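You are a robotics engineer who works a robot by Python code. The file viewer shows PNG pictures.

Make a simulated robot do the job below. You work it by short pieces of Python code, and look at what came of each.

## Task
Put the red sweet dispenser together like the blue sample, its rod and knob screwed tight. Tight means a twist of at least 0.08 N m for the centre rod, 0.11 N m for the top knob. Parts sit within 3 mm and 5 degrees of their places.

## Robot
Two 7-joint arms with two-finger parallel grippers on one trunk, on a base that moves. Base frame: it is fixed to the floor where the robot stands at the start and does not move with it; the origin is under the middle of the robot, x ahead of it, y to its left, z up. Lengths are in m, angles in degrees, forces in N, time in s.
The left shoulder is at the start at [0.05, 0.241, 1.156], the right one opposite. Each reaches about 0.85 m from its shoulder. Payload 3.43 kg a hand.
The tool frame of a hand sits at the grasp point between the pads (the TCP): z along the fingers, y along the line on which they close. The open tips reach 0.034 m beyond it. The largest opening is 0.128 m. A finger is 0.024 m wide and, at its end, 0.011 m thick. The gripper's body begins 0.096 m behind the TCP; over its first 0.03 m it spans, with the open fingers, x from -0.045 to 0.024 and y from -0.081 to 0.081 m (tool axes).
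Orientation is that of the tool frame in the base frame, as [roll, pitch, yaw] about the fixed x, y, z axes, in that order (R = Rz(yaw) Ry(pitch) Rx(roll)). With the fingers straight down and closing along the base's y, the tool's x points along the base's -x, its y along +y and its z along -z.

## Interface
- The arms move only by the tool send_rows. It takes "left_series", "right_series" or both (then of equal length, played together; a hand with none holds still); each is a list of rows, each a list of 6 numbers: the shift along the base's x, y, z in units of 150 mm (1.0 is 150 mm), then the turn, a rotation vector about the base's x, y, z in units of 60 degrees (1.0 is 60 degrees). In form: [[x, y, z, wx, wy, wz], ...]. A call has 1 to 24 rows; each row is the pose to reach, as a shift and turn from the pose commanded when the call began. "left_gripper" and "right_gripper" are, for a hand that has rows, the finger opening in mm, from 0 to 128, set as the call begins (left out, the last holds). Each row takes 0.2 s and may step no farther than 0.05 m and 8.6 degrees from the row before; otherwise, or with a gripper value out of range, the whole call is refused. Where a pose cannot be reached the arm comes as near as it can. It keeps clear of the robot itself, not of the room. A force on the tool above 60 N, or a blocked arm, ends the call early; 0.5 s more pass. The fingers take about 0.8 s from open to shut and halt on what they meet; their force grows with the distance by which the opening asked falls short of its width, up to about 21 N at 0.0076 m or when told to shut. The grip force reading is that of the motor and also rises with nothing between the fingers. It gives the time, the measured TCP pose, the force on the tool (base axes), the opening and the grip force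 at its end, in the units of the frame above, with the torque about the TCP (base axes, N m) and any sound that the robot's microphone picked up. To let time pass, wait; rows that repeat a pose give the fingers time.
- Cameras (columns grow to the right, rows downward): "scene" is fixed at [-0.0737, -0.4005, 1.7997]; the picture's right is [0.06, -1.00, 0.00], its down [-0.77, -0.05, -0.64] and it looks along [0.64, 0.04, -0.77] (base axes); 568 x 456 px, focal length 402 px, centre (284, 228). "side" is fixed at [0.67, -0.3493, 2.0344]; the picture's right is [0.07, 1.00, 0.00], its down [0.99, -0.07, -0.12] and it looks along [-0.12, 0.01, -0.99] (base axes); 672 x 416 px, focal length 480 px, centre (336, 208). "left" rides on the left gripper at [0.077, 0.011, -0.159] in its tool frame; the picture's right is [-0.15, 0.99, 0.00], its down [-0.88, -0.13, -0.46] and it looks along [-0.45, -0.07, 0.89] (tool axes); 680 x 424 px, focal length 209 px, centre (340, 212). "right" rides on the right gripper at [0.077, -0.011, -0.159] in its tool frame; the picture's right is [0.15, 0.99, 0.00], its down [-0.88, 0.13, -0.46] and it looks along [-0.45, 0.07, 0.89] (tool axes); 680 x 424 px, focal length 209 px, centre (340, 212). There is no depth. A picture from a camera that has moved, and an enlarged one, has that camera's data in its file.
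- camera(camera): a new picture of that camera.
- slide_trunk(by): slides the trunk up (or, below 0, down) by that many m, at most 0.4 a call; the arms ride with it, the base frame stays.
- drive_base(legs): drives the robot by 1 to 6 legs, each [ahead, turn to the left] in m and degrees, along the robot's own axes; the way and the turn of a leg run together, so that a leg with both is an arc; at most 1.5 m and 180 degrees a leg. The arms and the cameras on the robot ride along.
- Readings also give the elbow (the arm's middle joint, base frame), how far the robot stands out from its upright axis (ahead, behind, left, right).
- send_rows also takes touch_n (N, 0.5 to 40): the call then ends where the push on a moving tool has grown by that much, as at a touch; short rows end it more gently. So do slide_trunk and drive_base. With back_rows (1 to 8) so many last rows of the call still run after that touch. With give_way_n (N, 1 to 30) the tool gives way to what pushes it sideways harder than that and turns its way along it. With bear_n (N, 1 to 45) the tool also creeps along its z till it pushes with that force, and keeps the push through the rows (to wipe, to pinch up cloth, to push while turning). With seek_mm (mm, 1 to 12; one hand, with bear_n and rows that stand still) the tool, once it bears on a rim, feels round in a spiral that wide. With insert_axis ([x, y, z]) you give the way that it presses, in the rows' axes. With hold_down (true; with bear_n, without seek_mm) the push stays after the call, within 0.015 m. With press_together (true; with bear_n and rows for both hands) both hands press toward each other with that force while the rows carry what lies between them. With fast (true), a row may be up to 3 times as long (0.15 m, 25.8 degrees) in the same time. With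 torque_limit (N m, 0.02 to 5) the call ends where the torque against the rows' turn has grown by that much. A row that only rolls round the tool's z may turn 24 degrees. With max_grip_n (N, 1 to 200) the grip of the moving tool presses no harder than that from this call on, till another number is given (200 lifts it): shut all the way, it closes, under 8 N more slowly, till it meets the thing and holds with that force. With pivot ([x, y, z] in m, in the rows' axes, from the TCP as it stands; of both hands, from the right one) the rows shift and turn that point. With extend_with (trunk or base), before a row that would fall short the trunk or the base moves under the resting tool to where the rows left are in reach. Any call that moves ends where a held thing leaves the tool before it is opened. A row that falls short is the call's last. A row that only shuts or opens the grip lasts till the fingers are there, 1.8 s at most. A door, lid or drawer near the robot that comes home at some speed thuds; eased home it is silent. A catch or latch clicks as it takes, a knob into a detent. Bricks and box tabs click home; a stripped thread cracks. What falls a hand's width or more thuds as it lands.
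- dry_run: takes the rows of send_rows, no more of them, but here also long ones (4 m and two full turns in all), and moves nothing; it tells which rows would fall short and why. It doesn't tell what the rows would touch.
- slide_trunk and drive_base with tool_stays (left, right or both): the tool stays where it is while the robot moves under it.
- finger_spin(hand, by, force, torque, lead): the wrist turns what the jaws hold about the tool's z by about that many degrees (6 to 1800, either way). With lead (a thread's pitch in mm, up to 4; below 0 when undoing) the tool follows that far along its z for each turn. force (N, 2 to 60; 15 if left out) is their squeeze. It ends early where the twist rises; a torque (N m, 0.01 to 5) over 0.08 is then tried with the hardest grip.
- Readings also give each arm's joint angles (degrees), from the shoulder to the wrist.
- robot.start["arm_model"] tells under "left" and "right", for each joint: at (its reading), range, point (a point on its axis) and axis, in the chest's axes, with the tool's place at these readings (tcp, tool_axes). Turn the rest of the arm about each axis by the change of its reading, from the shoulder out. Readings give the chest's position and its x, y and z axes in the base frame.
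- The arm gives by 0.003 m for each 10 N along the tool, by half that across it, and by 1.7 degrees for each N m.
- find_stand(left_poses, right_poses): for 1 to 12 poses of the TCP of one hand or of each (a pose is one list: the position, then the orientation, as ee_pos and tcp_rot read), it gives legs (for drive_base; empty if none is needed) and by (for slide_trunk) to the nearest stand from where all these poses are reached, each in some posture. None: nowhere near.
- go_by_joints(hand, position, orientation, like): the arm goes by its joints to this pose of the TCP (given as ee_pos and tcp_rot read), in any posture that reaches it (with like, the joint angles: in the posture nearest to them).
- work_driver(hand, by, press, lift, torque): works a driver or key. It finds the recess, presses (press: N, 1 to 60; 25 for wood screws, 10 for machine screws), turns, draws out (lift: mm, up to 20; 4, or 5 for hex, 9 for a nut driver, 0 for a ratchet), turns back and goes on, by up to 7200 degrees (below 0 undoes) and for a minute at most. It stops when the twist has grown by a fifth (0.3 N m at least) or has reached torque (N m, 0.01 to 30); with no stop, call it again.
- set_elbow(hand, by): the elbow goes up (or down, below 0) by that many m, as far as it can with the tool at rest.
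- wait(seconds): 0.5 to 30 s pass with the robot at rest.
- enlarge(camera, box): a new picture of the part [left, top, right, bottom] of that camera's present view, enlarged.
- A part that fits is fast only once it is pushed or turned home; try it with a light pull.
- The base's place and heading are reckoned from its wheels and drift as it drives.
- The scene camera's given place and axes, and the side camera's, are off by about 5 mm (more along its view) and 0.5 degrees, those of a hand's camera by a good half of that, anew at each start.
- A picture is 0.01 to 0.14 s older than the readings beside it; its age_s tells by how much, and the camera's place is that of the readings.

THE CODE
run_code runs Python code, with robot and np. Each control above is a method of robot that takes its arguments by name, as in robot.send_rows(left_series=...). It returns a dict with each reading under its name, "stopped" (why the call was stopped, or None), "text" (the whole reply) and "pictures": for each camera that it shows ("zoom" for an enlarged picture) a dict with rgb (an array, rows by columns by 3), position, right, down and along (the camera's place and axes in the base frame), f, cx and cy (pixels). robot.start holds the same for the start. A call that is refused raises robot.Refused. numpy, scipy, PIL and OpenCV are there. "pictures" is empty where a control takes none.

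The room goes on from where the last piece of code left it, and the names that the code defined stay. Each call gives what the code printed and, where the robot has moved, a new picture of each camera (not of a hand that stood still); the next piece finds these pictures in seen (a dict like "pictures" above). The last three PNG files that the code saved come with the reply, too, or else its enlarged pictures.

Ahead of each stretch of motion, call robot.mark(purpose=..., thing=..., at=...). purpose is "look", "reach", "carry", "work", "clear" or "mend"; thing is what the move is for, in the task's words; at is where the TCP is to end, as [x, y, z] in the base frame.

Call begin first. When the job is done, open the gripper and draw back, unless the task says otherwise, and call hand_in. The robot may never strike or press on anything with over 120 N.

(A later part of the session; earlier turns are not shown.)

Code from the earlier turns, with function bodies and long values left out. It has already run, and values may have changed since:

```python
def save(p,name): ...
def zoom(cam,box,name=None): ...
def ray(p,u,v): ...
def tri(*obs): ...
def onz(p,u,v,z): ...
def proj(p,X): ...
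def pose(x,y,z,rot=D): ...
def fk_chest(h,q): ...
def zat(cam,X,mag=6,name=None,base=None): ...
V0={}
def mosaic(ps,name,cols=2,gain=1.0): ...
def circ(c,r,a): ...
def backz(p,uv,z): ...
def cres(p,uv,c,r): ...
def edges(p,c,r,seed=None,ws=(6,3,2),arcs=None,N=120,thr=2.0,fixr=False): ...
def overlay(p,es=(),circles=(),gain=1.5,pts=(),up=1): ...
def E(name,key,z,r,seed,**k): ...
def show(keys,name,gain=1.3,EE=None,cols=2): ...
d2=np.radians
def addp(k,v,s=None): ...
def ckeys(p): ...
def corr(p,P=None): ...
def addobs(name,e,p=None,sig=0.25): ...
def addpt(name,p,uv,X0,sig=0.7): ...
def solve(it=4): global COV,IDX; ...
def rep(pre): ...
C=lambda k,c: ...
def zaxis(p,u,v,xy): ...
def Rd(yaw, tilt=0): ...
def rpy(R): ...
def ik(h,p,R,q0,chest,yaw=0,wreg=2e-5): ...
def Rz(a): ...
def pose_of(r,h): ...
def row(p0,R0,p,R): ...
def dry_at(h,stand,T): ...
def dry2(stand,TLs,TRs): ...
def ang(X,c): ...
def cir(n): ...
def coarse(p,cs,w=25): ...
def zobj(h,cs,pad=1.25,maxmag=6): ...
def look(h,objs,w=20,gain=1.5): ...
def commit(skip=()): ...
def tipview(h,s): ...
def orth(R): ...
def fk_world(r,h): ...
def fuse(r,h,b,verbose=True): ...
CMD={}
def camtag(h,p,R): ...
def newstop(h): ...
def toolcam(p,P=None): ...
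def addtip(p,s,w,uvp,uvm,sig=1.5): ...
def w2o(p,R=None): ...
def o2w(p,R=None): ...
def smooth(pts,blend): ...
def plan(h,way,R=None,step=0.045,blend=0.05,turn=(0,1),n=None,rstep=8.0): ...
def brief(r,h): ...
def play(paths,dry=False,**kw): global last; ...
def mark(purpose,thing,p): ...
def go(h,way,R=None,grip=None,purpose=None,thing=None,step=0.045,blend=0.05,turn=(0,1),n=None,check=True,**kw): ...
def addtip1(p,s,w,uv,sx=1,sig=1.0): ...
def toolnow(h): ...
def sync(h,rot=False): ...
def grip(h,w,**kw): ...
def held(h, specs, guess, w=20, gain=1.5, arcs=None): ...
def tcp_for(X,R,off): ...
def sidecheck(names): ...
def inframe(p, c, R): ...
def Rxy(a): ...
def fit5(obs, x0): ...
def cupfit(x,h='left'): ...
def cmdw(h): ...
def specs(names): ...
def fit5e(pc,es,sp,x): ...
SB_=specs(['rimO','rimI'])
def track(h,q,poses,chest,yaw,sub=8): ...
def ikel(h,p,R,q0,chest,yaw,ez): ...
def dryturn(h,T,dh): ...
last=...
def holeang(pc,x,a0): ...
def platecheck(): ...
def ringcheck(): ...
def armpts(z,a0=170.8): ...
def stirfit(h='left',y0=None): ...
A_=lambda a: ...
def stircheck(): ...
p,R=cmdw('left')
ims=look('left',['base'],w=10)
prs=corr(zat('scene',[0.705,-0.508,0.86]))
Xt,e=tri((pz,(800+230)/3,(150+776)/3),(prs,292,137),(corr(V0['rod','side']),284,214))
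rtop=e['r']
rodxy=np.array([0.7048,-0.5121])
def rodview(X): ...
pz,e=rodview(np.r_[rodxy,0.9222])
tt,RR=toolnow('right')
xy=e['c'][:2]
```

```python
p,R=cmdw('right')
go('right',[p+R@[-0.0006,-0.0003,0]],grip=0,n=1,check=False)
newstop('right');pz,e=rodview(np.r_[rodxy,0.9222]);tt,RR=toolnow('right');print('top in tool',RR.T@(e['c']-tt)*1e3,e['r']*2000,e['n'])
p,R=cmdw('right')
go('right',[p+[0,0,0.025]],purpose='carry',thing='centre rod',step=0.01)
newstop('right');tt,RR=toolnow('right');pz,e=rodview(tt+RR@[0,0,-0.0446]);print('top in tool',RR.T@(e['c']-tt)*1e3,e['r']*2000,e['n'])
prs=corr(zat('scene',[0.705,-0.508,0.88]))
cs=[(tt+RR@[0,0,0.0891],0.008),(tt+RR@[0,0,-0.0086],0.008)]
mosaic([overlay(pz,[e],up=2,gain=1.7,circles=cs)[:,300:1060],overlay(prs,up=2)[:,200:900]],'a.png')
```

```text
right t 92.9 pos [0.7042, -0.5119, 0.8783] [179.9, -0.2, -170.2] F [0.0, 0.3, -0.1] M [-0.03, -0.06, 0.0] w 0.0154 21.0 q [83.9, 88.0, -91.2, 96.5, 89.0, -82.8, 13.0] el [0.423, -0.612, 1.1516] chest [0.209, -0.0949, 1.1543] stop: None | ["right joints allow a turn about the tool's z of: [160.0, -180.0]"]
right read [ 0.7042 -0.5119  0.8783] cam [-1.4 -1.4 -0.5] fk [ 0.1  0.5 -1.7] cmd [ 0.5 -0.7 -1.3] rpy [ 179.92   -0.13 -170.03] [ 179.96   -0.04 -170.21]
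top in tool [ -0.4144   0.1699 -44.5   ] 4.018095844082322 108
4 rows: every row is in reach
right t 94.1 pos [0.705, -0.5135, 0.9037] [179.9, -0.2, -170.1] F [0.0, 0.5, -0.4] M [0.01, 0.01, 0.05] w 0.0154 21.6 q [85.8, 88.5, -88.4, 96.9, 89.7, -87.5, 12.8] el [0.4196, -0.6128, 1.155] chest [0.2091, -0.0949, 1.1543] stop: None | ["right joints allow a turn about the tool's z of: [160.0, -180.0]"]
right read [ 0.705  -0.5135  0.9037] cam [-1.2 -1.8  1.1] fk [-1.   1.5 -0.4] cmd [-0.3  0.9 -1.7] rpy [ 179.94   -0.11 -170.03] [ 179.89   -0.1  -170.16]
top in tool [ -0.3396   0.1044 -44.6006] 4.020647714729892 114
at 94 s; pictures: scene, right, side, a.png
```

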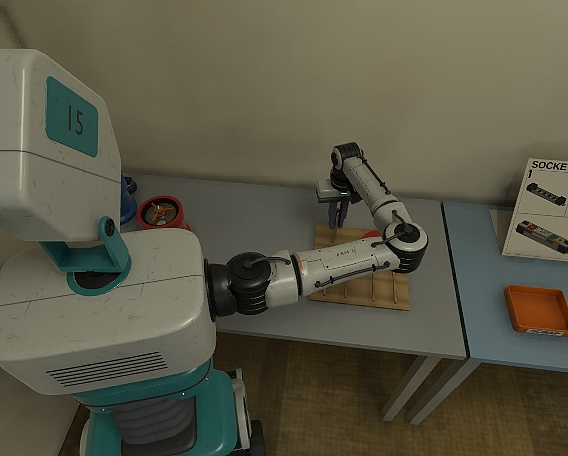

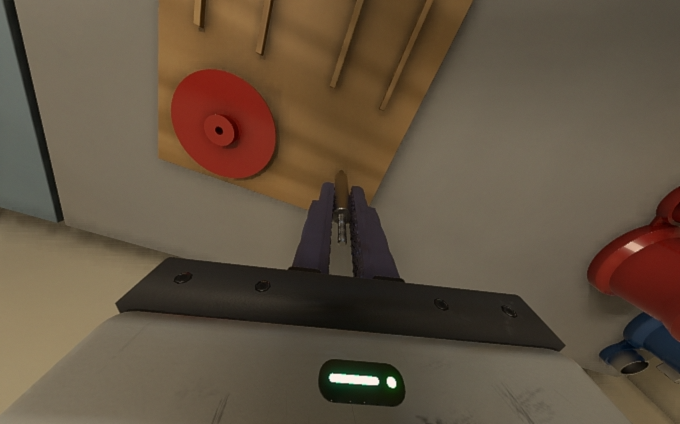

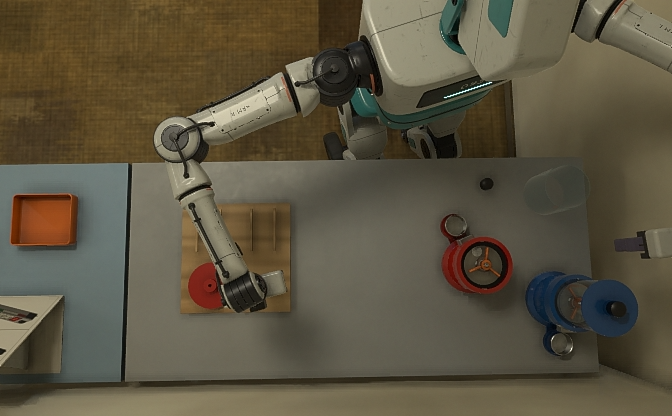

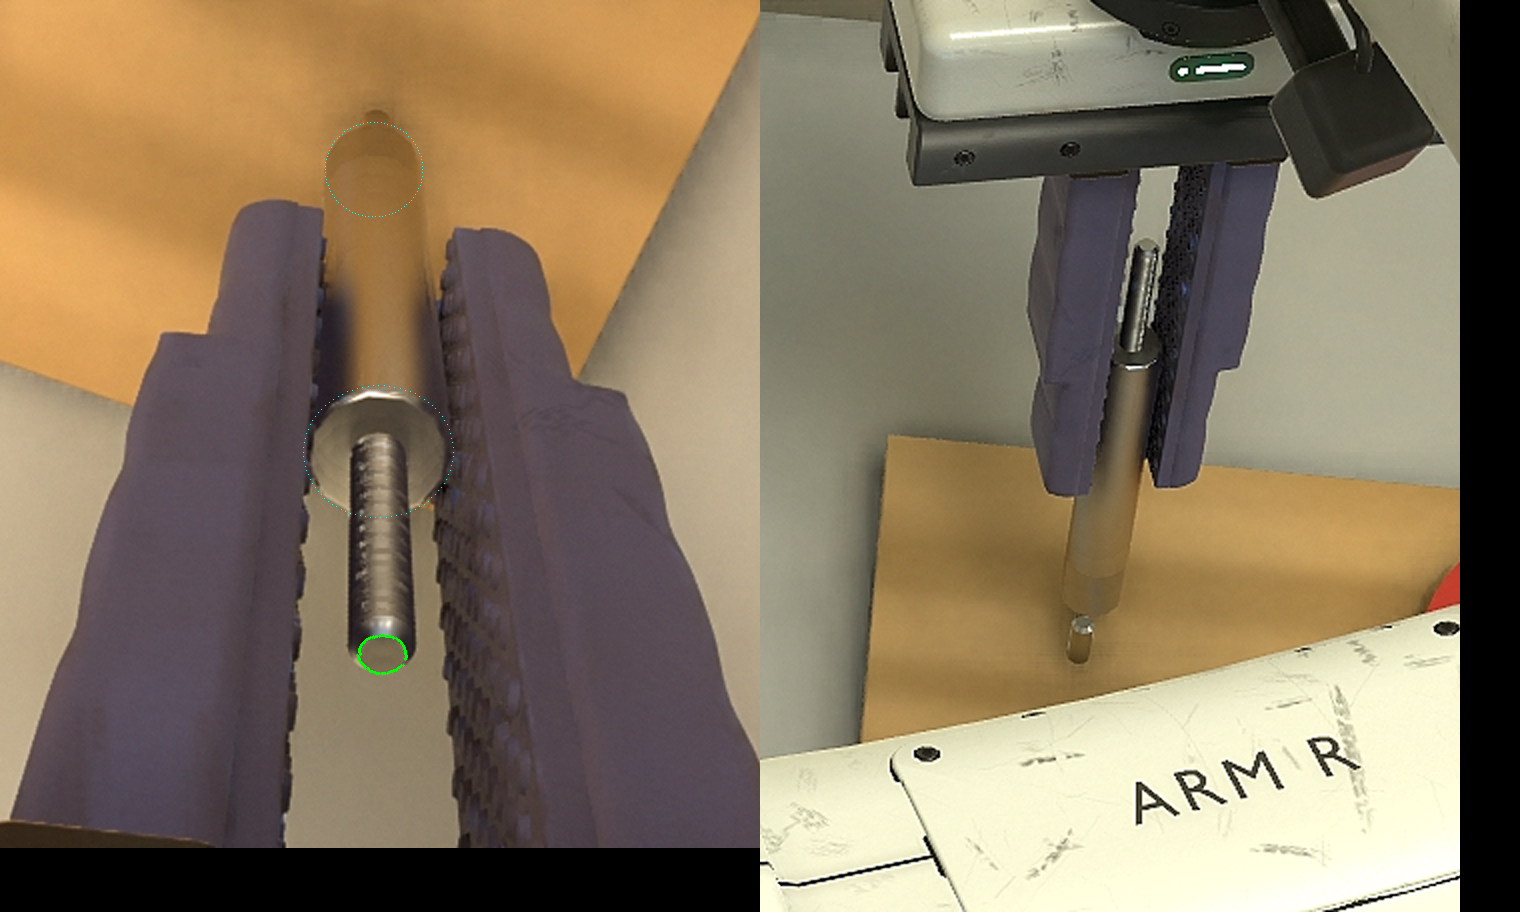

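```python
rodT=np.array([-0.0001,0,0.0891]);Bc,_=cir('rimO');Rr=Rd(150)
pT=tcp_for(Bc+[0,0,0.0245+0.006],Rr,rodT)
go('right',[[0.70,-0.46,0.94],[0.697,-0.12,1.055],[pT[0],pT[1],1.055],pT],Rr,purpose='carry',thing='centre rod',n=24,blend=0.07)
def rodcheck():
    newstop('right');newstop('left');look('right',['base'],w=10);look('left',['base'],w=10);commit()
    tt,RR=toolnow('right');Bc,_=cir('rimO');xb,im2,pc2,_=held('right',SB_,Bc,w=6);bot=tt+RR@rodT;print('>>> rod bottom - rim centre',(bot-xb)*1e3,'axis lean',np.degrees(RR[:2,2]))
    pz,e=rodview(tt+RR@[0,0,-0.0446]);print('top in tool',RR.T@(e['c']-tt)*1e3,e['n'])
    cs=[(bot,0.008),(xb+[0,0,0.0245],0.002),(xb+[0,0,0.011],0.0115)]
    pl=corr(zobj('left',[(xb+[0,0,0.03],0.02)]));pr=corr(zobj('right',[(bot,0.02)]))
    mosaic([overlay(q,up=3,circles=cs)[336:936,700:1340] for q in(pr,pl)],'a.png');return bot-xb
d=rodcheck()
```

```text
24 rows: every row is in reach
right t 99.3 pos [0.6967, 0.006, 1.0267] [-179.9, -0.1, -30.0] F [0.4, 0.6, 0.0] M [0.02, 0.01, -0.03] w 0.0154 20.8 q [99.1, 10.6, -83.2, 74.4, 96.4, -100.5, -70.9] el [0.6198, -0.2783, 1.2058] chest [0.2091, -0.0948, 1.1545] stop: None | ["right joints allow a turn about the tool's z of: [270.0, -100.0]"]
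right read [0.6967 0.006  1.0267] cam [-0.9 -1.6  1.5] fk [-0.8  1.7 -0.2] cmd [0.1 1.  1.2] rpy [-179.94   -0.12  -29.99] [-179.99   -0.04  -29.95]
left read [0.6742 0.2378 1.1239] cam [ 1.3 -0.5  1.6] fk [-0.3  2.3 -0.5] cmd [0.6 1.8 1.1] rpy [ 179.85   -0.22 -178.13] [ 179.76   -0.15 -178.05]
right rimO d [-0.2 -0.4] D 131.6/131.8 93 0.31 
right rimI d [-0.3 -0.3] D 111.4/111.5 98 0.23 
left rimO d [-0.5 -0.5] D 132.0/131.8 112 0.24 
left rimI d [-0.4 -0.7] D 111.6/111.5 113 0.16 
high [('globeT', 'l0', 3.13), ('globeB', 'l0', 3.32), ('knobT', 'l18', 0.53)]
held at [0.697  0.0074 0.9082] rel tool (world axes, mm) [   0.06    0.61 -118.95] tool axes [ -0.5   -0.4  118.95] n [94, 98] D [np.float64(131.75), np.float64(111.53)] rms 0.28
>>> rod bottom - rim centre [ 0.0741 -0.5493 29.8493] axis lean [0.1387 0.008 ]
top in tool [ -0.4235   0.0601 -44.6009] 110
at 99 s; pictures: scene, right, side, a.png
```

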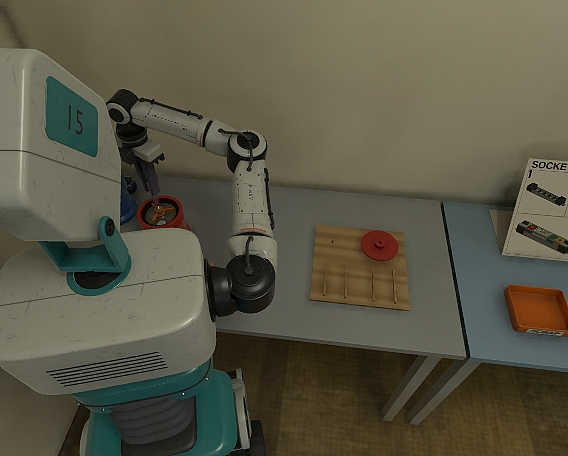

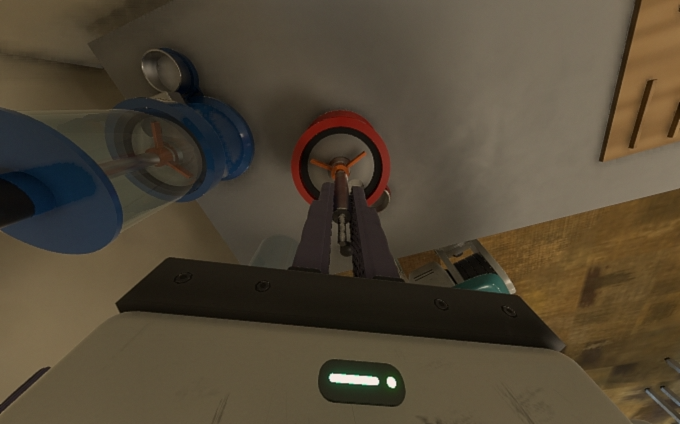

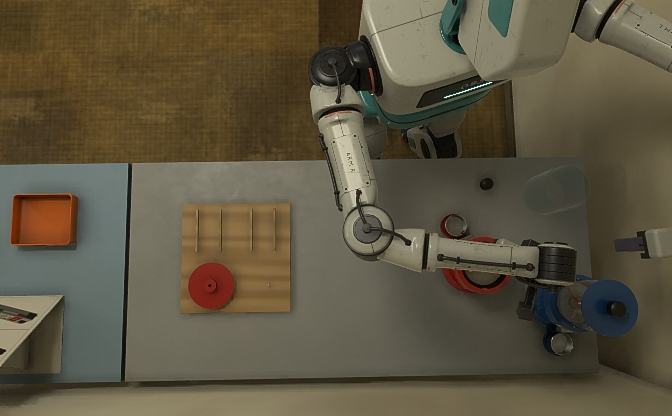

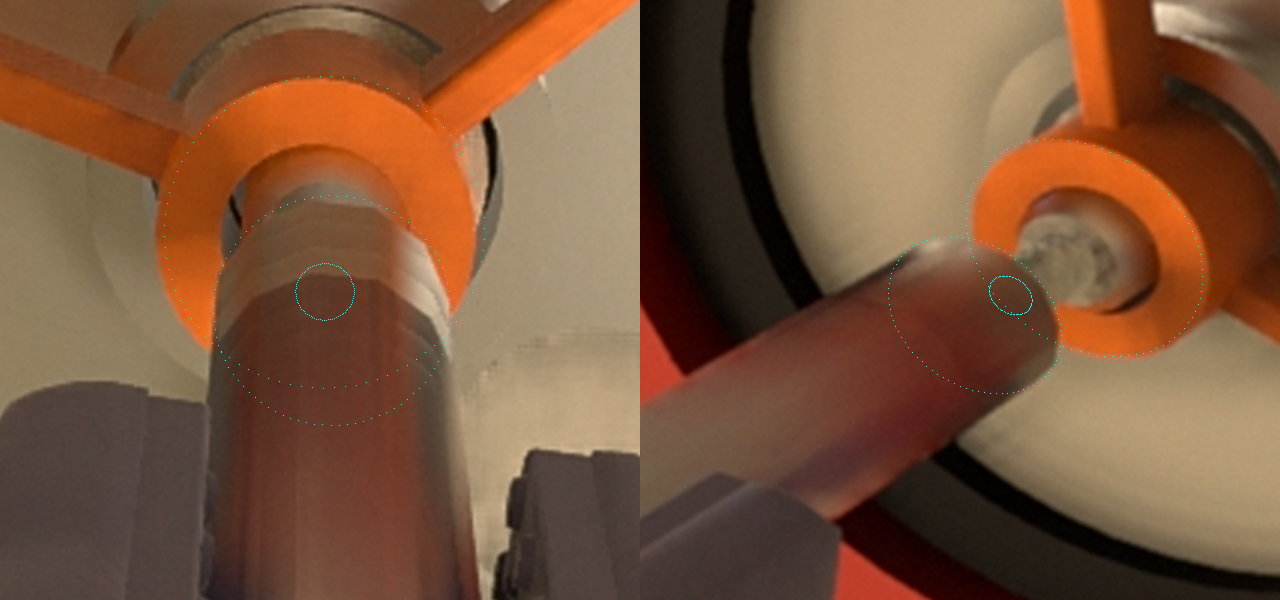

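```python
p,R=cmdw('right')
go('right',[p+[0,0.00055,-0.002],p+[0,0.00055,-0.016]],purpose='carry',thing='centre rod',step=0.0025,touch_n=3,blend=0.001)
d=rodcheck()
```

```text
9 rows: every row is in reach
right t 101.5 pos [0.6967, 0.0081, 1.0155] [-179.9, -0.1, -30.0] F [0.3, 1.9, -1.8] M [-0.06, 0.0, -0.01] w 0.0154 21.3 q [97.9, 10.9, -83.6, 75.2, 95.4, -99.5, -70.5] el [0.623, -0.2803, 1.1994] chest [0.2091, -0.0945, 1.1545] stop: stopped in row 9 (right hand): the force on the tool changed by as much as was asked; the commanded pose now lies on the row's line, as far along as the tool got | ["right joints allow a turn about the tool's z of: [240.0, -100.0]", "stopped in row 9 (right hand): the force on the tool changed by as much as was asked; the commanded pose now lies on the row's line, as far along as the tool got"]
right read [0.6967 0.0081 1.0155] cam [-0.8 -2.7  0.7] fk [-0.3 -0.  -0.7] cmd [0. 0. 0.] rpy [-179.96   -0.18  -29.92] [-179.91   -0.13  -30.09]
left read [0.6742 0.2392 1.1241] cam [ 1.3 -1.4  1.2] fk [-0.3  1.2 -0.9] cmd [0.6 0.4 0.9] rpy [ 179.88   -0.23 -178.12] [ 179.78   -0.15 -178.05]
right rimO d [-0.2  0.6] D 131.8/131.8 93 0.32 
right rimI d [-0.2  0.7] D 111.6/111.5 95 0.2 
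left rimO d [-0.3 -0.1] D 132.0/131.8 106 0.23 
left rimI d [-0.3 -0.2] D 111.7/111.5 110 0.14 
high [('globeT', 'l0', 3.13), ('globeB', 'l0', 3.33), ('knobT', 'l18', 0.53)]
held at [0.697  0.0075 0.9083] rel tool (world axes, mm) [  -0.03    0.08 -107.01] tool axes [ -0.4    0.02 107.  ] n [92, 94] D [np.float64(131.76), np.float64(111.56)] rms 0.27
>>> rod bottom - rim centre [ 0.2172 -0.1182 17.9053] axis lean [ 0.179  -0.0574]
top in tool [ -0.2947  -0.0133 -44.6009] 113
at 102 s; pictures: scene, right, side, a.png
```

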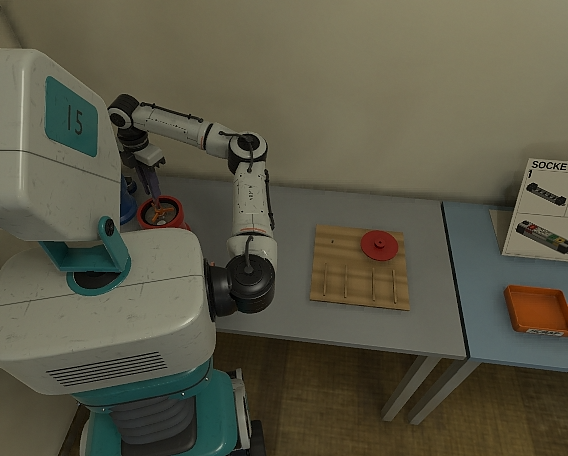

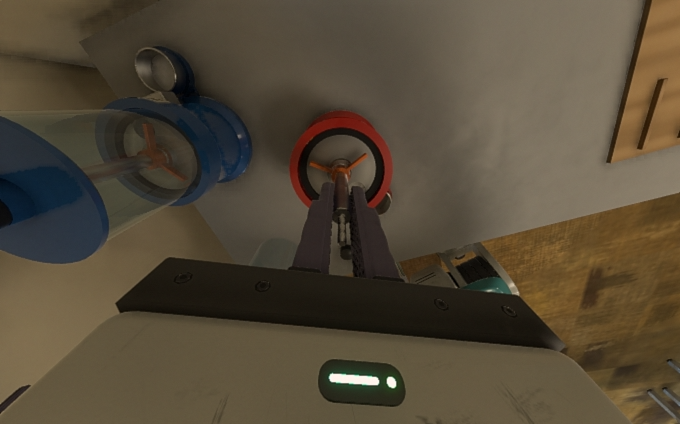

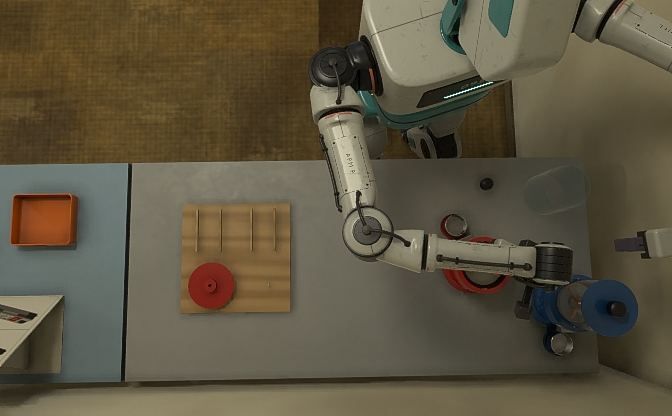

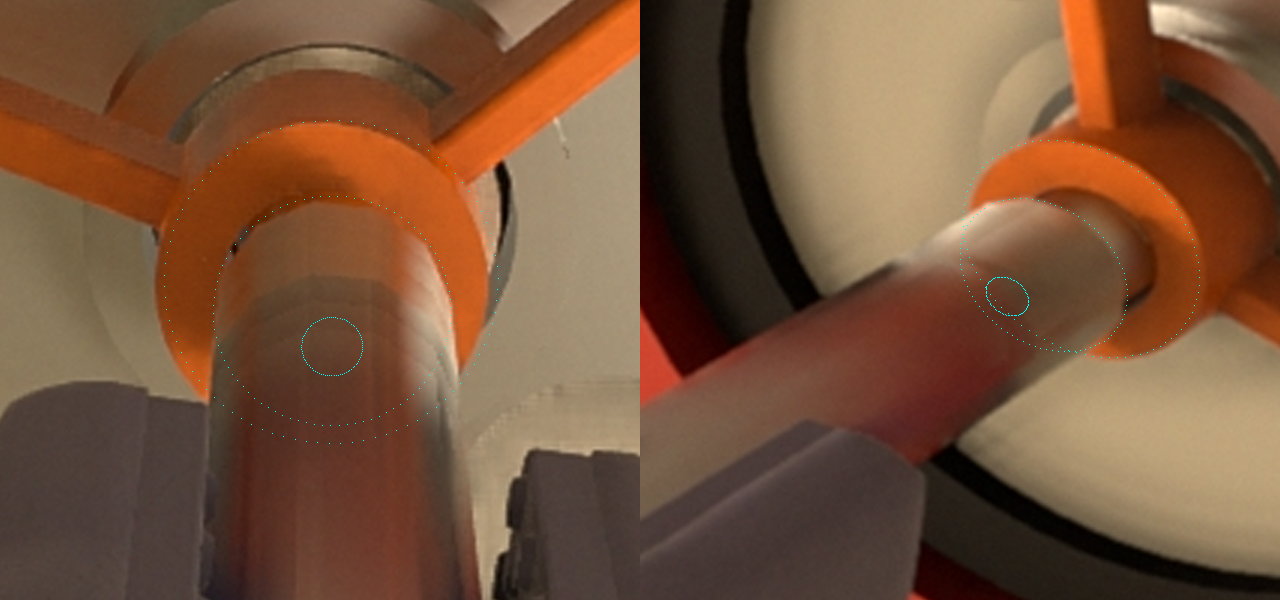

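```python
sync('right')
def roll(h,deg,per=21,lead=0,dry=False,**kw):
    global last
    p,R=CMD[h];n=int(np.ceil(abs(deg)/per));z=R[:,2]
    rows=[[float(v) for v in np.r_[z*lead*1e-3*a/360/0.15,z*a/60]] for a in np.linspace(0,deg,n+1)[1:]]
    if dry: print(robot.dry_run(**{h+'_series':rows})['text']);return
    last=robot.send_rows(**{h+'_series':rows},**kw);CMD[h]=pose_of(last,h);brief(last,h);return last
roll('right',210,dry=True)
mark('work','centre rod',cmdw('right')[0]-[0,0,0.001])
roll('right',210,bear_n=2,torque_limit=0.12)
d=rodcheck()
```

```text
every row is in reach
right t 104.1 pos [0.6976, 0.0074, 1.015] [-180.0, -0.2, 119.9] F [0.3, 2.7, -0.2] M [0.0, 0.01, 0.02] w 0.0154 21.0 q [96.2, 10.7, -81.1, 75.1, 93.5, -101.0, 139.6] el [0.625, -0.2822, 1.1901] chest [0.2091, -0.0945, 1.1545] stop: None | ["right joints allow a turn about the tool's z of: [30.0, -310.0]"]
right read [0.6976 0.0074 1.015 ] cam [-2.6 -1.7  0.8] fk [-1.5  1.4 -0.4] cmd [0. 0. 0.] rpy [179.93  -0.27 119.98] [179.95  -0.25 119.87]
left read [0.6742 0.2392 1.1242] cam [ 1.2 -1.5  1.2] fk [-0.3  1.2 -0.9] cmd [0.6 0.4 0.8] rpy [ 179.87   -0.22 -178.12] [ 179.79   -0.14 -178.05]
right rimO d [0.1 0.6] D 131.9/131.8 92 0.28 
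right rimI d [0.2 0.5] D 111.7/111.5 88 0.21 
left rimO d [-0.2 -0.1] D 132.0/131.8 106 0.24 
left rimI d [-0.2 -0.2] D 111.7/111.5 107 0.19 
high [('globeT', 'l0', 3.13), ('globeB', 'l0', 3.33), ('knobT', 'l18', 0.53)]
held at [0.6971 0.0075 0.9082] rel tool (world axes, mm) [   0.05    0.17 -106.55] tool axes [ -0.38   0.01 106.55] n [90, 88] D [np.float64(131.74), np.float64(111.56)] rms 0.3
>>> rod bottom - rim centre [-0.1218  0.1582 17.4518] axis lean [-0.0807  0.2644]
top in tool [ -0.2859  -0.0042 -44.6013] 113
at 104 s; pictures: scene, right, side, a.png
```

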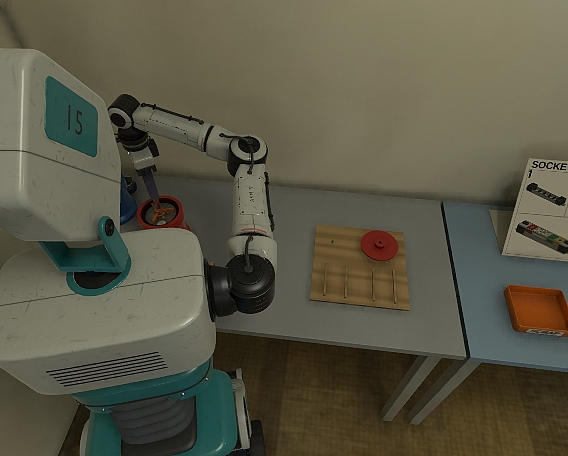

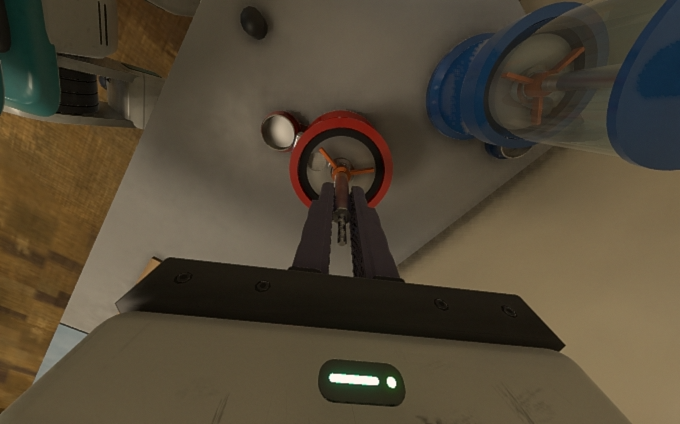

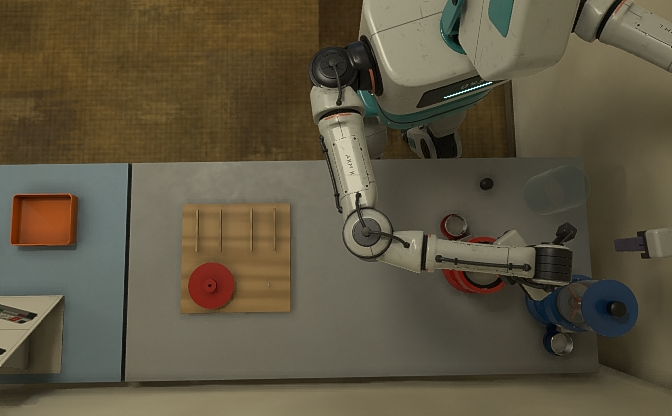

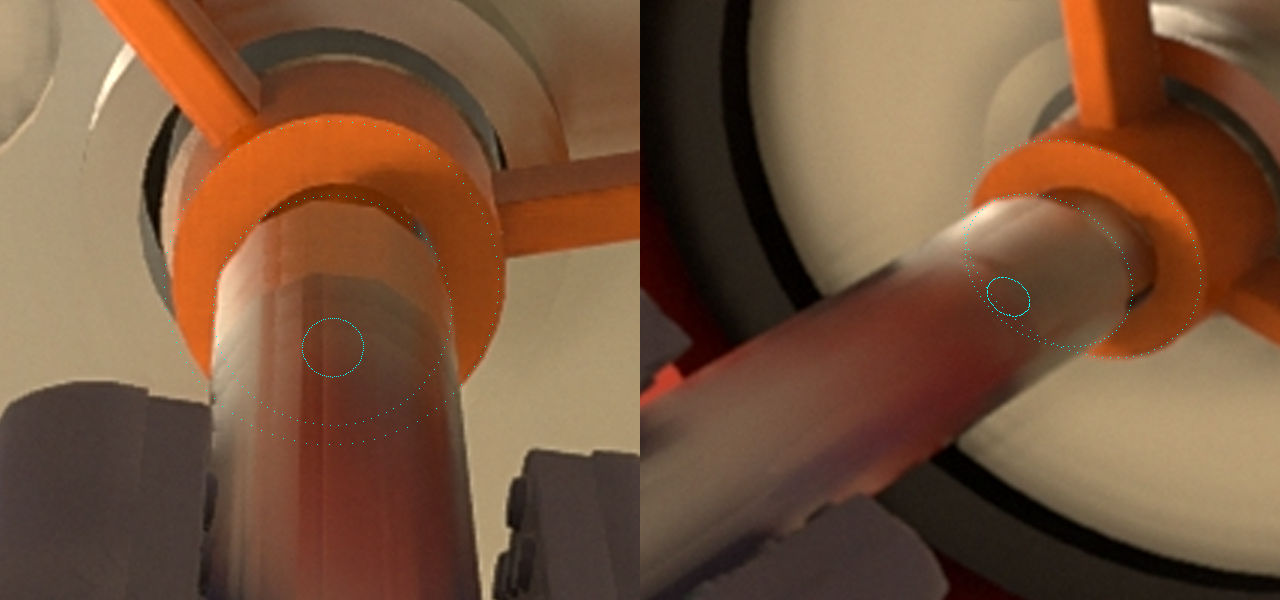

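```python
def basepose():
    out=[]
    p=corr(zobj('left',[cir('rimO'),cir('trayO')]));c,r=cir('rimO');e1=edges(p,c,r,ws=(8,3,1.5));c2,r2=cir('trayO');e2=edges(p,c2,r2,ws=(5,2,1.5),arcs=[(20,170)],fixr=True)
    d=e1['c']-e2['c'];print('base',np.round((e1['c']-c)[:2]*1e3,1),'dir %.2f'%np.degrees(np.arctan2(d[1],d[0])),e1['n'],e2['n']);return overlay(p,[e1,e2])
basepose()
mark('work','centre rod',cmdw('right')[0]-[0,0,0.005])
grip('right',24);roll('right',-150,per=23)
last=robot.finger_spin(hand='right',by=720,force=15,torque=0.12,lead=1.5);brief(last,'right');CMD['right']=pose_of(last,'right')
d=rodcheck();mosaic([basepose()],'b.png',cols=1)
```

```text
base [-0.1  0.2] dir 17.49 107 41
right t 104.8 pos [0.6963, 0.0049, 1.0146] [-180.0, -0.1, 119.7] F [-0.5, 0.4, 0.0] M [-0.02, 0.0, -0.01] w 0.0244 0.1 q [96.1, 10.9, -81.2, 75.3, 93.4, -101.0, 139.7] el [0.6226, -0.2783, 1.19] chest [0.209, -0.0948, 1.1545] stop: None | ['left_mean force: [0.25, -0.25, 0.02]', 'right_mean force: [0.42, 1.21, 0.45]', "right joints allow a turn about the tool's z of: [30.0, -310.0]"]
right t 106.5 pos [0.6954, 0.0062, 1.0148] [179.7, 0.6, -90.0] F [0.1, -0.9, -0.5] M [0.0, 0.01, 0.0] w 0.0244 0.0 q [94.9, 10.8, -79.4, 75.4, 92.4, -101.9, -10.5] el [0.6219, -0.2809, 1.1866] chest [0.2089, -0.0948, 1.1547] stop: None | ["right joints allow a turn about the tool's z of: [180.0, -160.0]"]
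right t 136.8 pos [0.697, 0.0078, 1.0128] [180.0, 1.2, -90.6] F [0.7, -0.1, -0.7] M [0.02, -0.02, 0.02] w 0.025 0.1 q [85.3, 8.3, -65.0, 76.1, 79.2, -111.1, -10.5] el [0.6258, -0.271, 1.1408] chest [0.209, -0.0948, 1.1547] stop: None | ['left_mean force: [-0.28, -0.17, 0.02]', 'right_mean force: [-0.02, -0.08, -0.17]', 'fingers rolled: 720.0', 'strokes: 6']
right read [0.697  0.0078 1.0128] cam [-0.2 -2.4 -1.1] fk [-0.8  0.8 -0.8] cmd [0. 0. 0.] rpy [-179.89    1.12  -90.55] [179.98   1.19 -90.58]
left read [0.6742 0.2388 1.1243] cam [ 1.1 -1.5  1.2] fk [-0.4  1.3 -0.7] cmd [0.6 0.8 0.7] rpy [ 179.85   -0.22 -178.12] [ 179.76   -0.14 -177.95]
right rimO d [ 0.5 -0. ] D 131.6/131.8 93 0.32 
right rimI d [ 0.5 -0. ] D 111.4/111.5 95 0.23 
left rimO d [-0.2 -0.1] D 132.0/131.8 106 0.26 
left rimI d [-0.2 -0.3] D 111.6/111.5 108 0.16 
high [('globeT', 'l0', 3.13), ('globeB', 'l0', 3.33), ('knobT', 'l18', 0.53)]
held at [0.6971 0.0075 0.9082] rel tool (world axes, mm) [   0.28   -0.28 -104.44] tool axes [  2.32  -0.12 104.42] n [93, 98] D [np.float64(131.78), np.float64(111.53)] rms 0.3
>>> rod bottom - rim centre [-0.1261  2.1198 15.3598] axis lean [0.0975 1.1197]
top in tool [ -1.0362  -0.0888 -44.5796] 104
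base [-0.   0.1] dir 17.45 105 41
at 137 s; pictures: scene, right, side, a.png, b.png
```

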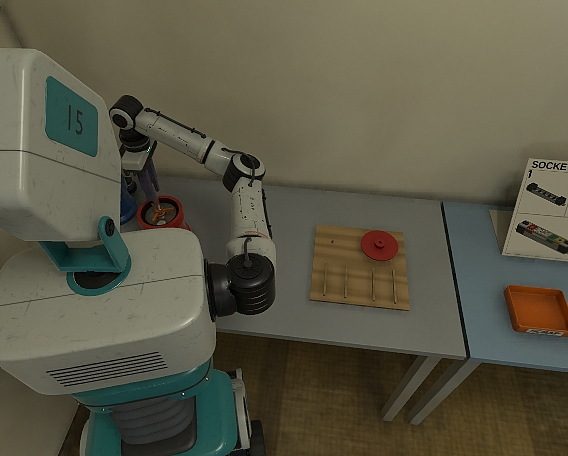

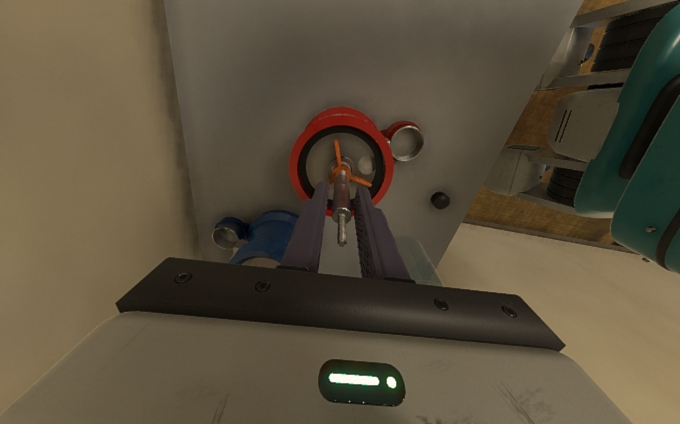

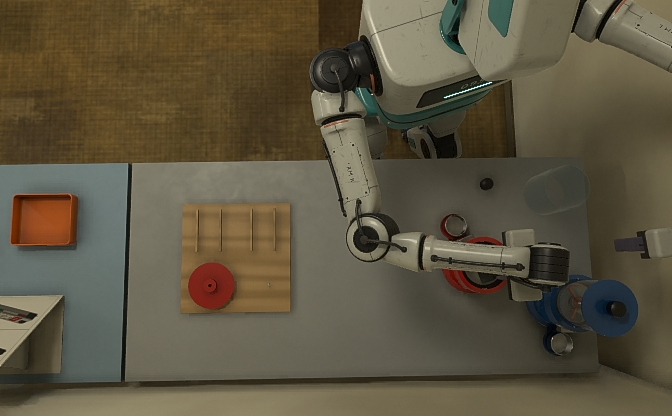

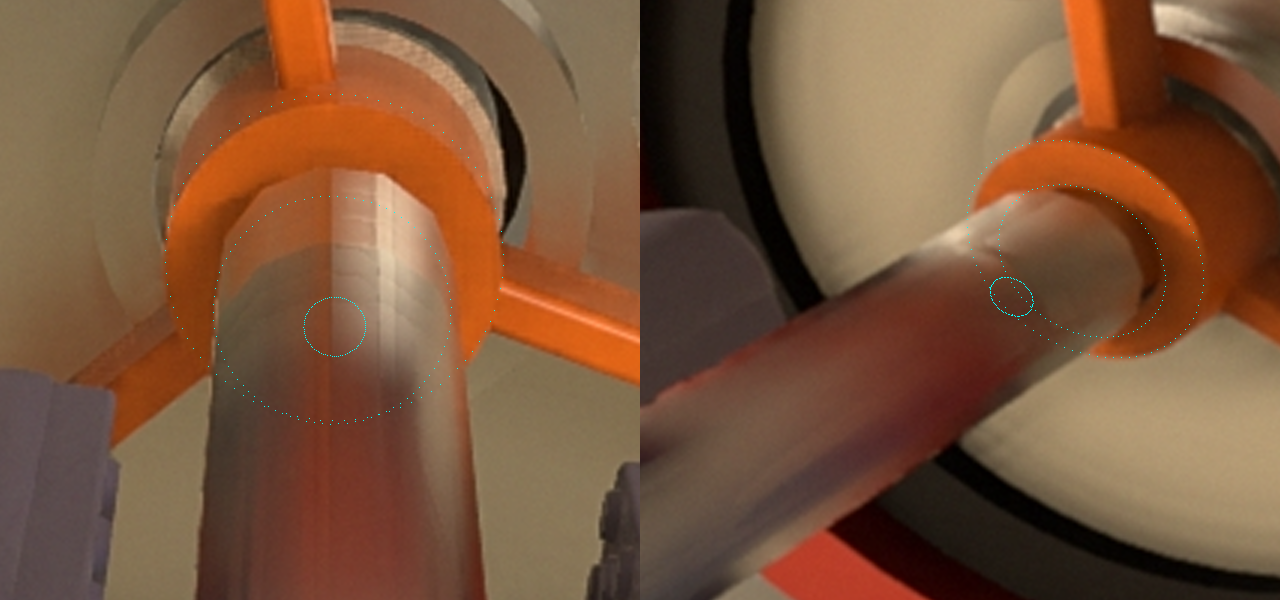

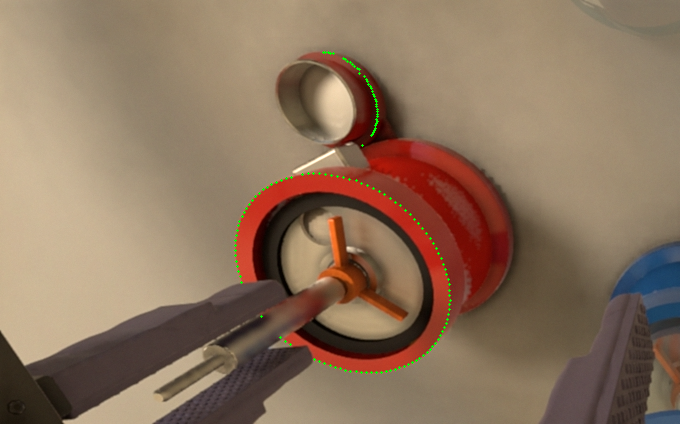

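```python
print(last['text'])
def rodtop(h='left',guess=0.149):
    Bc,_=cir('rimO');xb,_,_,_=held(h,SB_,Bc,w=6);X=xb+[0,0,guess]
    pz=corr(zobj(h,[(X-[0,0,0.018],0.02)]));return xb,pz
xb,pz=rodtop();mosaic([overlay(pz,up=2,pts=[xb+[0,0,z] for z in(0.145,0.15,0.155,0.11,0.115)])],'a.png',cols=1)
```

```text
clock: 136.8
left_ee_pos: [0.6742, 0.2388, 1.1243]
left_tcp_rot: [179.8, -0.2, -178.1]
left_force: [0.0, -0.3, 1.3]
left_mean force: [-0.28, -0.17, 0.02]
left_moment: [-0.01, 0.01, -0.01]
left_grip_width: 0.0358
left_grip_force: 0.0
left_joint angles: [113.7, 30.3, -91.3, 68.8, -74.5, 107.4, -151.6]
left_elbow: [0.4108, 0.3466, 1.2621]
right_ee_pos: [0.697, 0.0078, 1.0128]
right_tcp_rot: [180.0, 1.2, -90.6]
right_force: [0.7, -0.1, -0.7]
right_mean force: [-0.02, -0.08, -0.17]
right_moment: [0.02, -0.02, 0.02]
right_grip_width: 0.025
right_grip_force: 0.1
right_joint angles: [85.3, 8.3, -65.0, 76.1, 79.2, -111.1, -10.5]
right_elbow: [0.6258, -0.271, 1.1408]
trunk travel left (down, up): [-0.327, 0.074]
robot x, y, heading: [0.2104, -0.0978, 14.3]
stands out: [0.581, 0.28, 0.443, 0.338]
chest position: [0.209, -0.0948, 1.1547]
chest axes: [[0.9693, 0.246, 0.0], [-0.246, 0.9693, 0.0], [0.0, 0.0, 1.0]]
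fingers rolled: 720.0
strokes: 6
held at [0.6971 0.0074 0.9082] rel tool (world axes, mm) [  22.3  -231.59 -215.88] tool axes [ -15.27 -232.9   215.08] n [105, 108] D [np.float64(131.86), np.float64(111.49)] rms 0.23
at 137 s; pictures: a.png
```

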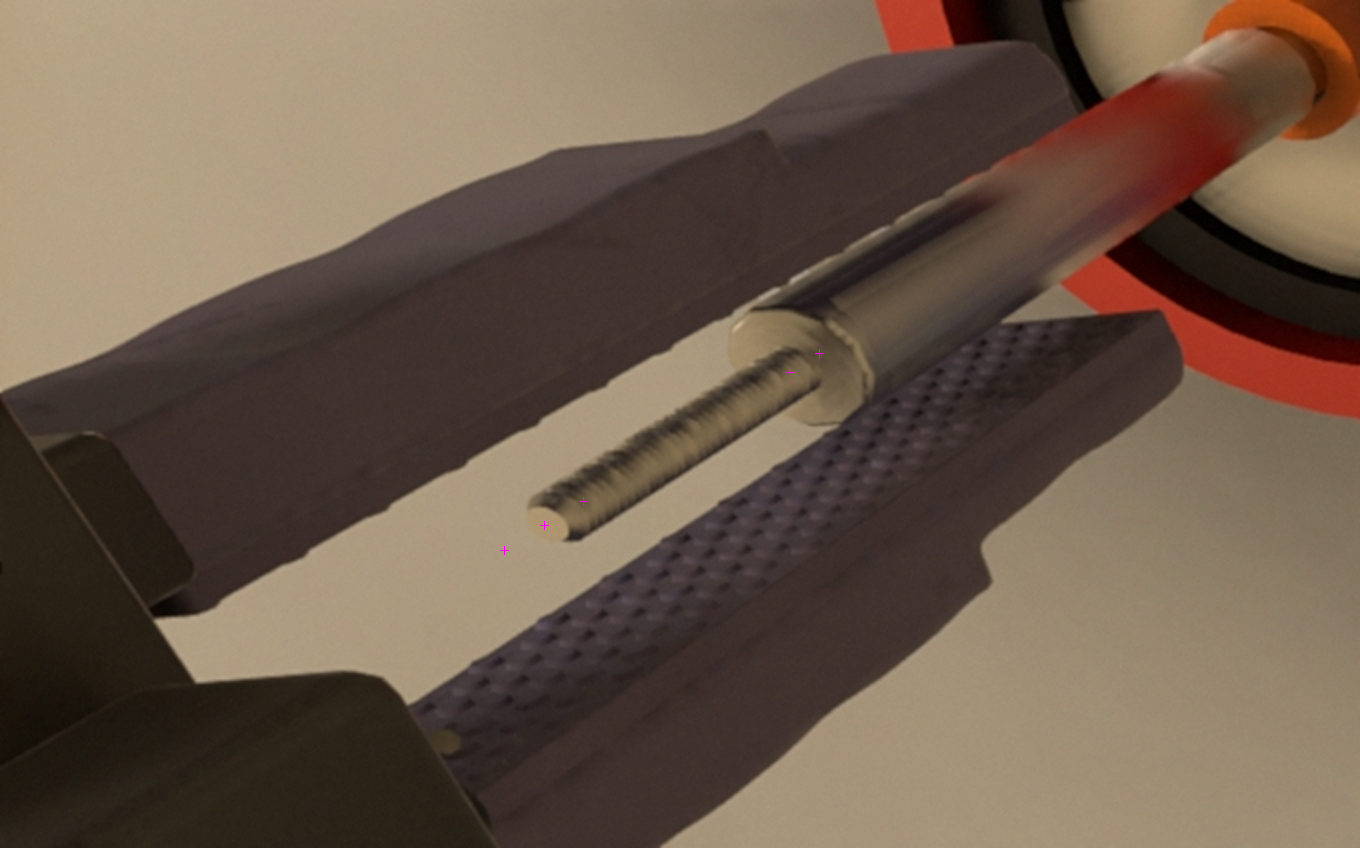

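```python
sync('right',rot=True);Bc,_=cir('rimO');p,R=cmdw('right')
mark('work','centre rod',[Bc[0],Bc[1],p[2]-0.003])
go('right',[[Bc[0],Bc[1],p[2]]],Rd(89.5),n=2)
last=robot.set_elbow(hand='right',by=0.07);brief(last,'right')
d=rodcheck()
```

```text
2 rows: every row is in reach
right t 137.7 pos [0.6971, 0.0067, 1.0122] [179.5, 0.3, -90.6] F [-0.3, -0.2, 0.3] M [-0.02, 0.01, -0.02] w 0.025 0.2 q [85.8, 8.0, -66.4, 74.8, 80.0, -110.8, -11.0] el [0.6233, -0.2662, 1.143] chest [0.2109, -0.0964, 1.1586] stop: None | ["right joints allow a turn about the tool's z of: [180.0, -160.0]"]
right t 138.7 pos [0.697, 0.0069, 1.0122] [179.6, 0.2, -90.6] F [-0.2, -0.3, -0.2] M [0.01, 0.0, 0.03] w 0.025 0.1 q [101.5, 11.0, -89.9, 74.7, 100.6, -95.1, -11.0] el [0.6203, -0.2814, 1.218] chest [0.2083, -0.0964, 1.1566] stop: None | []
right read [0.697  0.0069 1.0122] cam [-0.5 -1.   1.1] fk [-0.5  0.1  0.6] cmd [-0.4  0.3  0.4] rpy [179.73   0.14 -90.56] [179.73   0.12 -90.56]
left read [0.674  0.2389 1.1243] cam [ 1.1 -1.6  1.2] fk [-0.8 -0.6 -0.1] cmd [0.8 0.7 0.7] rpy [ 179.84   -0.21 -178.12] [ 179.73   -0.21 -178.01]
right rimO d [-0.8 -0.5] D 132.1/131.8 86 0.24 
right rimI d [-0.9 -0.4] D 111.8/111.5 91 0.16 
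left rimO d [-0.3 -0.8] D 132.1/131.8 103 0.22 
left rimI d [-0.2 -0.9] D 111.7/111.5 109 0.16 
high [('globeT', 'l0', 3.13), ('globeB', 'l0', 3.33), ('knobT', 'l18', 0.53)]
held at [0.6971 0.0075 0.9083] rel tool (world axes, mm) [  -0.92   -0.2  -103.77] tool axes [  0.47   0.44 103.77] n [86, 93] D [np.float64(131.83), np.float64(111.57)] rms 0.24
>>> rod bottom - rim centre [ 0.5123  0.5271 14.6676] axis lean [-0.2623  0.1469]
top in tool [ -0.5283   1.2183 -44.5931] 108
at 139 s; pictures: scene, side, a.png
```

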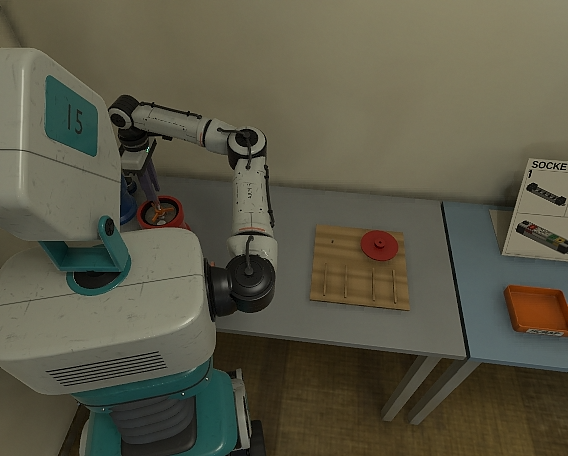

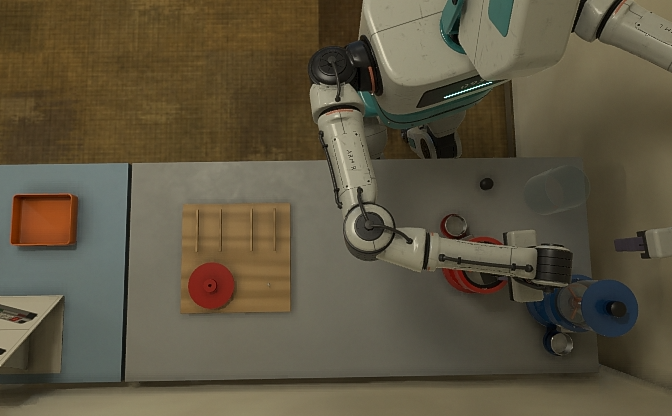

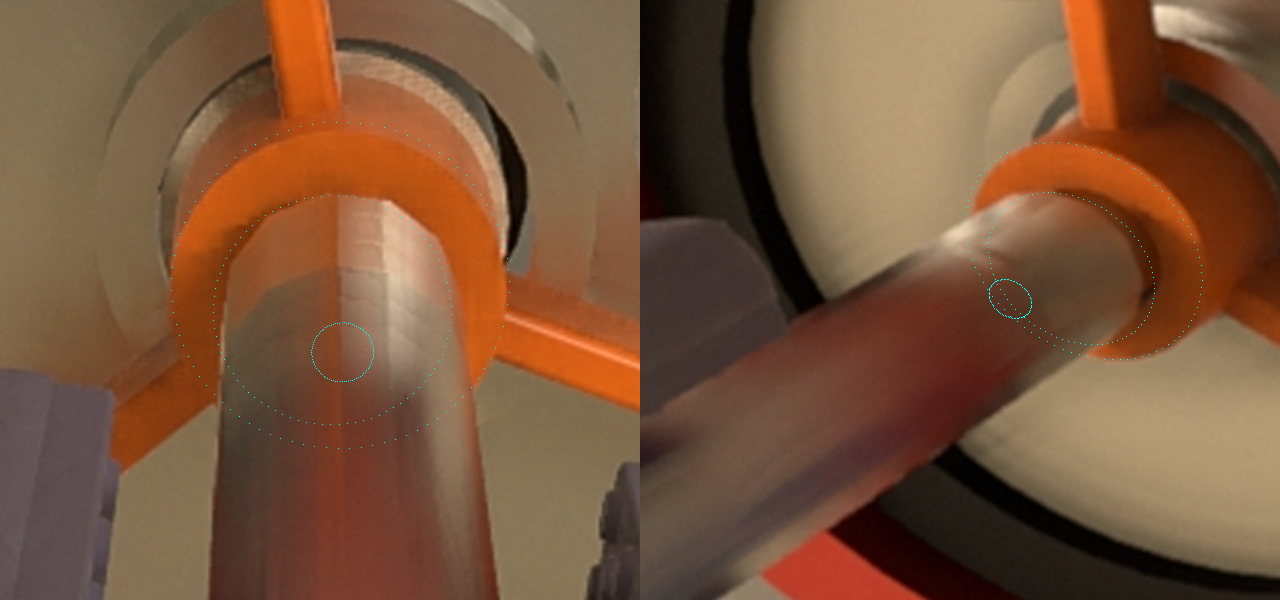

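```python
p,R=cmdw('right')
go('right',[p+[-0.0008,-0.0002,0]],Rxy([d2(-0.1),d2(-0.2)])@R,grip=0,n=1,check=False)
last=robot.finger_spin(hand='right',by=1800,force=15,torque=0.12,lead=1.0);brief(last,'right');CMD['right']=pose_of(last,'right')
d=rodcheck();xb,pz=rodtop();mosaic([basepose(),overlay(pz,up=2,pts=[xb+[0,0,z] for z in(0.145,0.15,0.155,0.11,0.115)])[250:674,350:1030]],'b.png')
```

```text
right t 139.3 pos [0.6968, 0.0062, 1.0121] [179.7, 0.2, -90.6] F [0.6, 0.1, 0.6] M [0.01, -0.09, 0.0] w 0.0152 20.9 q [101.4, 11.1, -89.7, 75.0, 100.4, -95.1, -10.7] el [0.6202, -0.2826, 1.2177] chest [0.2085, -0.0964, 1.1565] stop: None | ["right joints allow a turn about the tool's z of: [210.0, -160.0]"]
right t 167.3 pos [0.6957, 0.0069, 1.0111] [180.0, -0.1, -169.3] F [-0.3, 0.4, -0.1] M [0.01, -0.02, 0.02] w 0.0253 0.0 q [86.0, 7.9, -66.4, 75.3, 79.7, -111.0, 68.3] el [0.6229, -0.2636, 1.1403] chest [0.2085, -0.0964, 1.1565] stop: the twist at the wrist rose to the torque asked for | ['left_mean force: [0.06, 0.25, -0.29]', 'right_mean force: [0.1, -0.03, 0.09]', 'fingers rolled: 502.0', 'strokes: 6']
right read [0.6957 0.0069 1.0111] cam [1.2 0.1 0.2] fk [0.2 0.1 0.6] cmd [0. 0. 0.] rpy [ 179.91    0.01 -169.44] [ 179.91    0.08 -169.42]
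left read [0.6742 0.2388 1.1243] cam [ 1.1 -1.5  1.2] fk [-0.8 -0.5  0.5] cmd [0.6 0.8 0.7] rpy [ 179.85   -0.22 -178.12] [ 179.71   -0.13 -178.01]
right rimO d [-0.6 -0.1] D 131.9/131.8 87 0.28 
right rimI d [-0.6 -0.2] D 111.7/111.5 95 0.24 
left rimO d [-0.2 -0.8] D 132.1/131.8 110 0.23 
left rimI d [-0.1 -1. ] D 111.7/111.5 110 0.17 
high [('globeT', 'l0', 3.13), ('globeB', 'l0', 3.33), ('knobT', 'l18', 0.53)]
held at [0.6971 0.0075 0.9084] rel tool (world axes, mm) [  -0.02   -0.02 -102.8 ] tool axes [  0.07  -0.17 102.8 ] n [90, 94] D [np.float64(131.84), np.float64(111.61)] rms 0.25
>>> rod bottom - rim centre [ 0.1329  0.1726 13.701 ] axis lean [0.0098 0.0886]
top in tool [ -0.4211  -0.0063 -44.5998] 105
held at [0.6971 0.0075 0.9083] rel tool (world axes, mm) [  22.3  -231.55 -216.03] tool axes [ -15.28 -232.9   215.18] n [110, 109] D [np.float64(131.86), np.float64(111.5)] rms 0.23
base [-0.1  0.2] dir 17.43 110 39
at 167 s; pictures: scene, right, side, a.png, b.png
```

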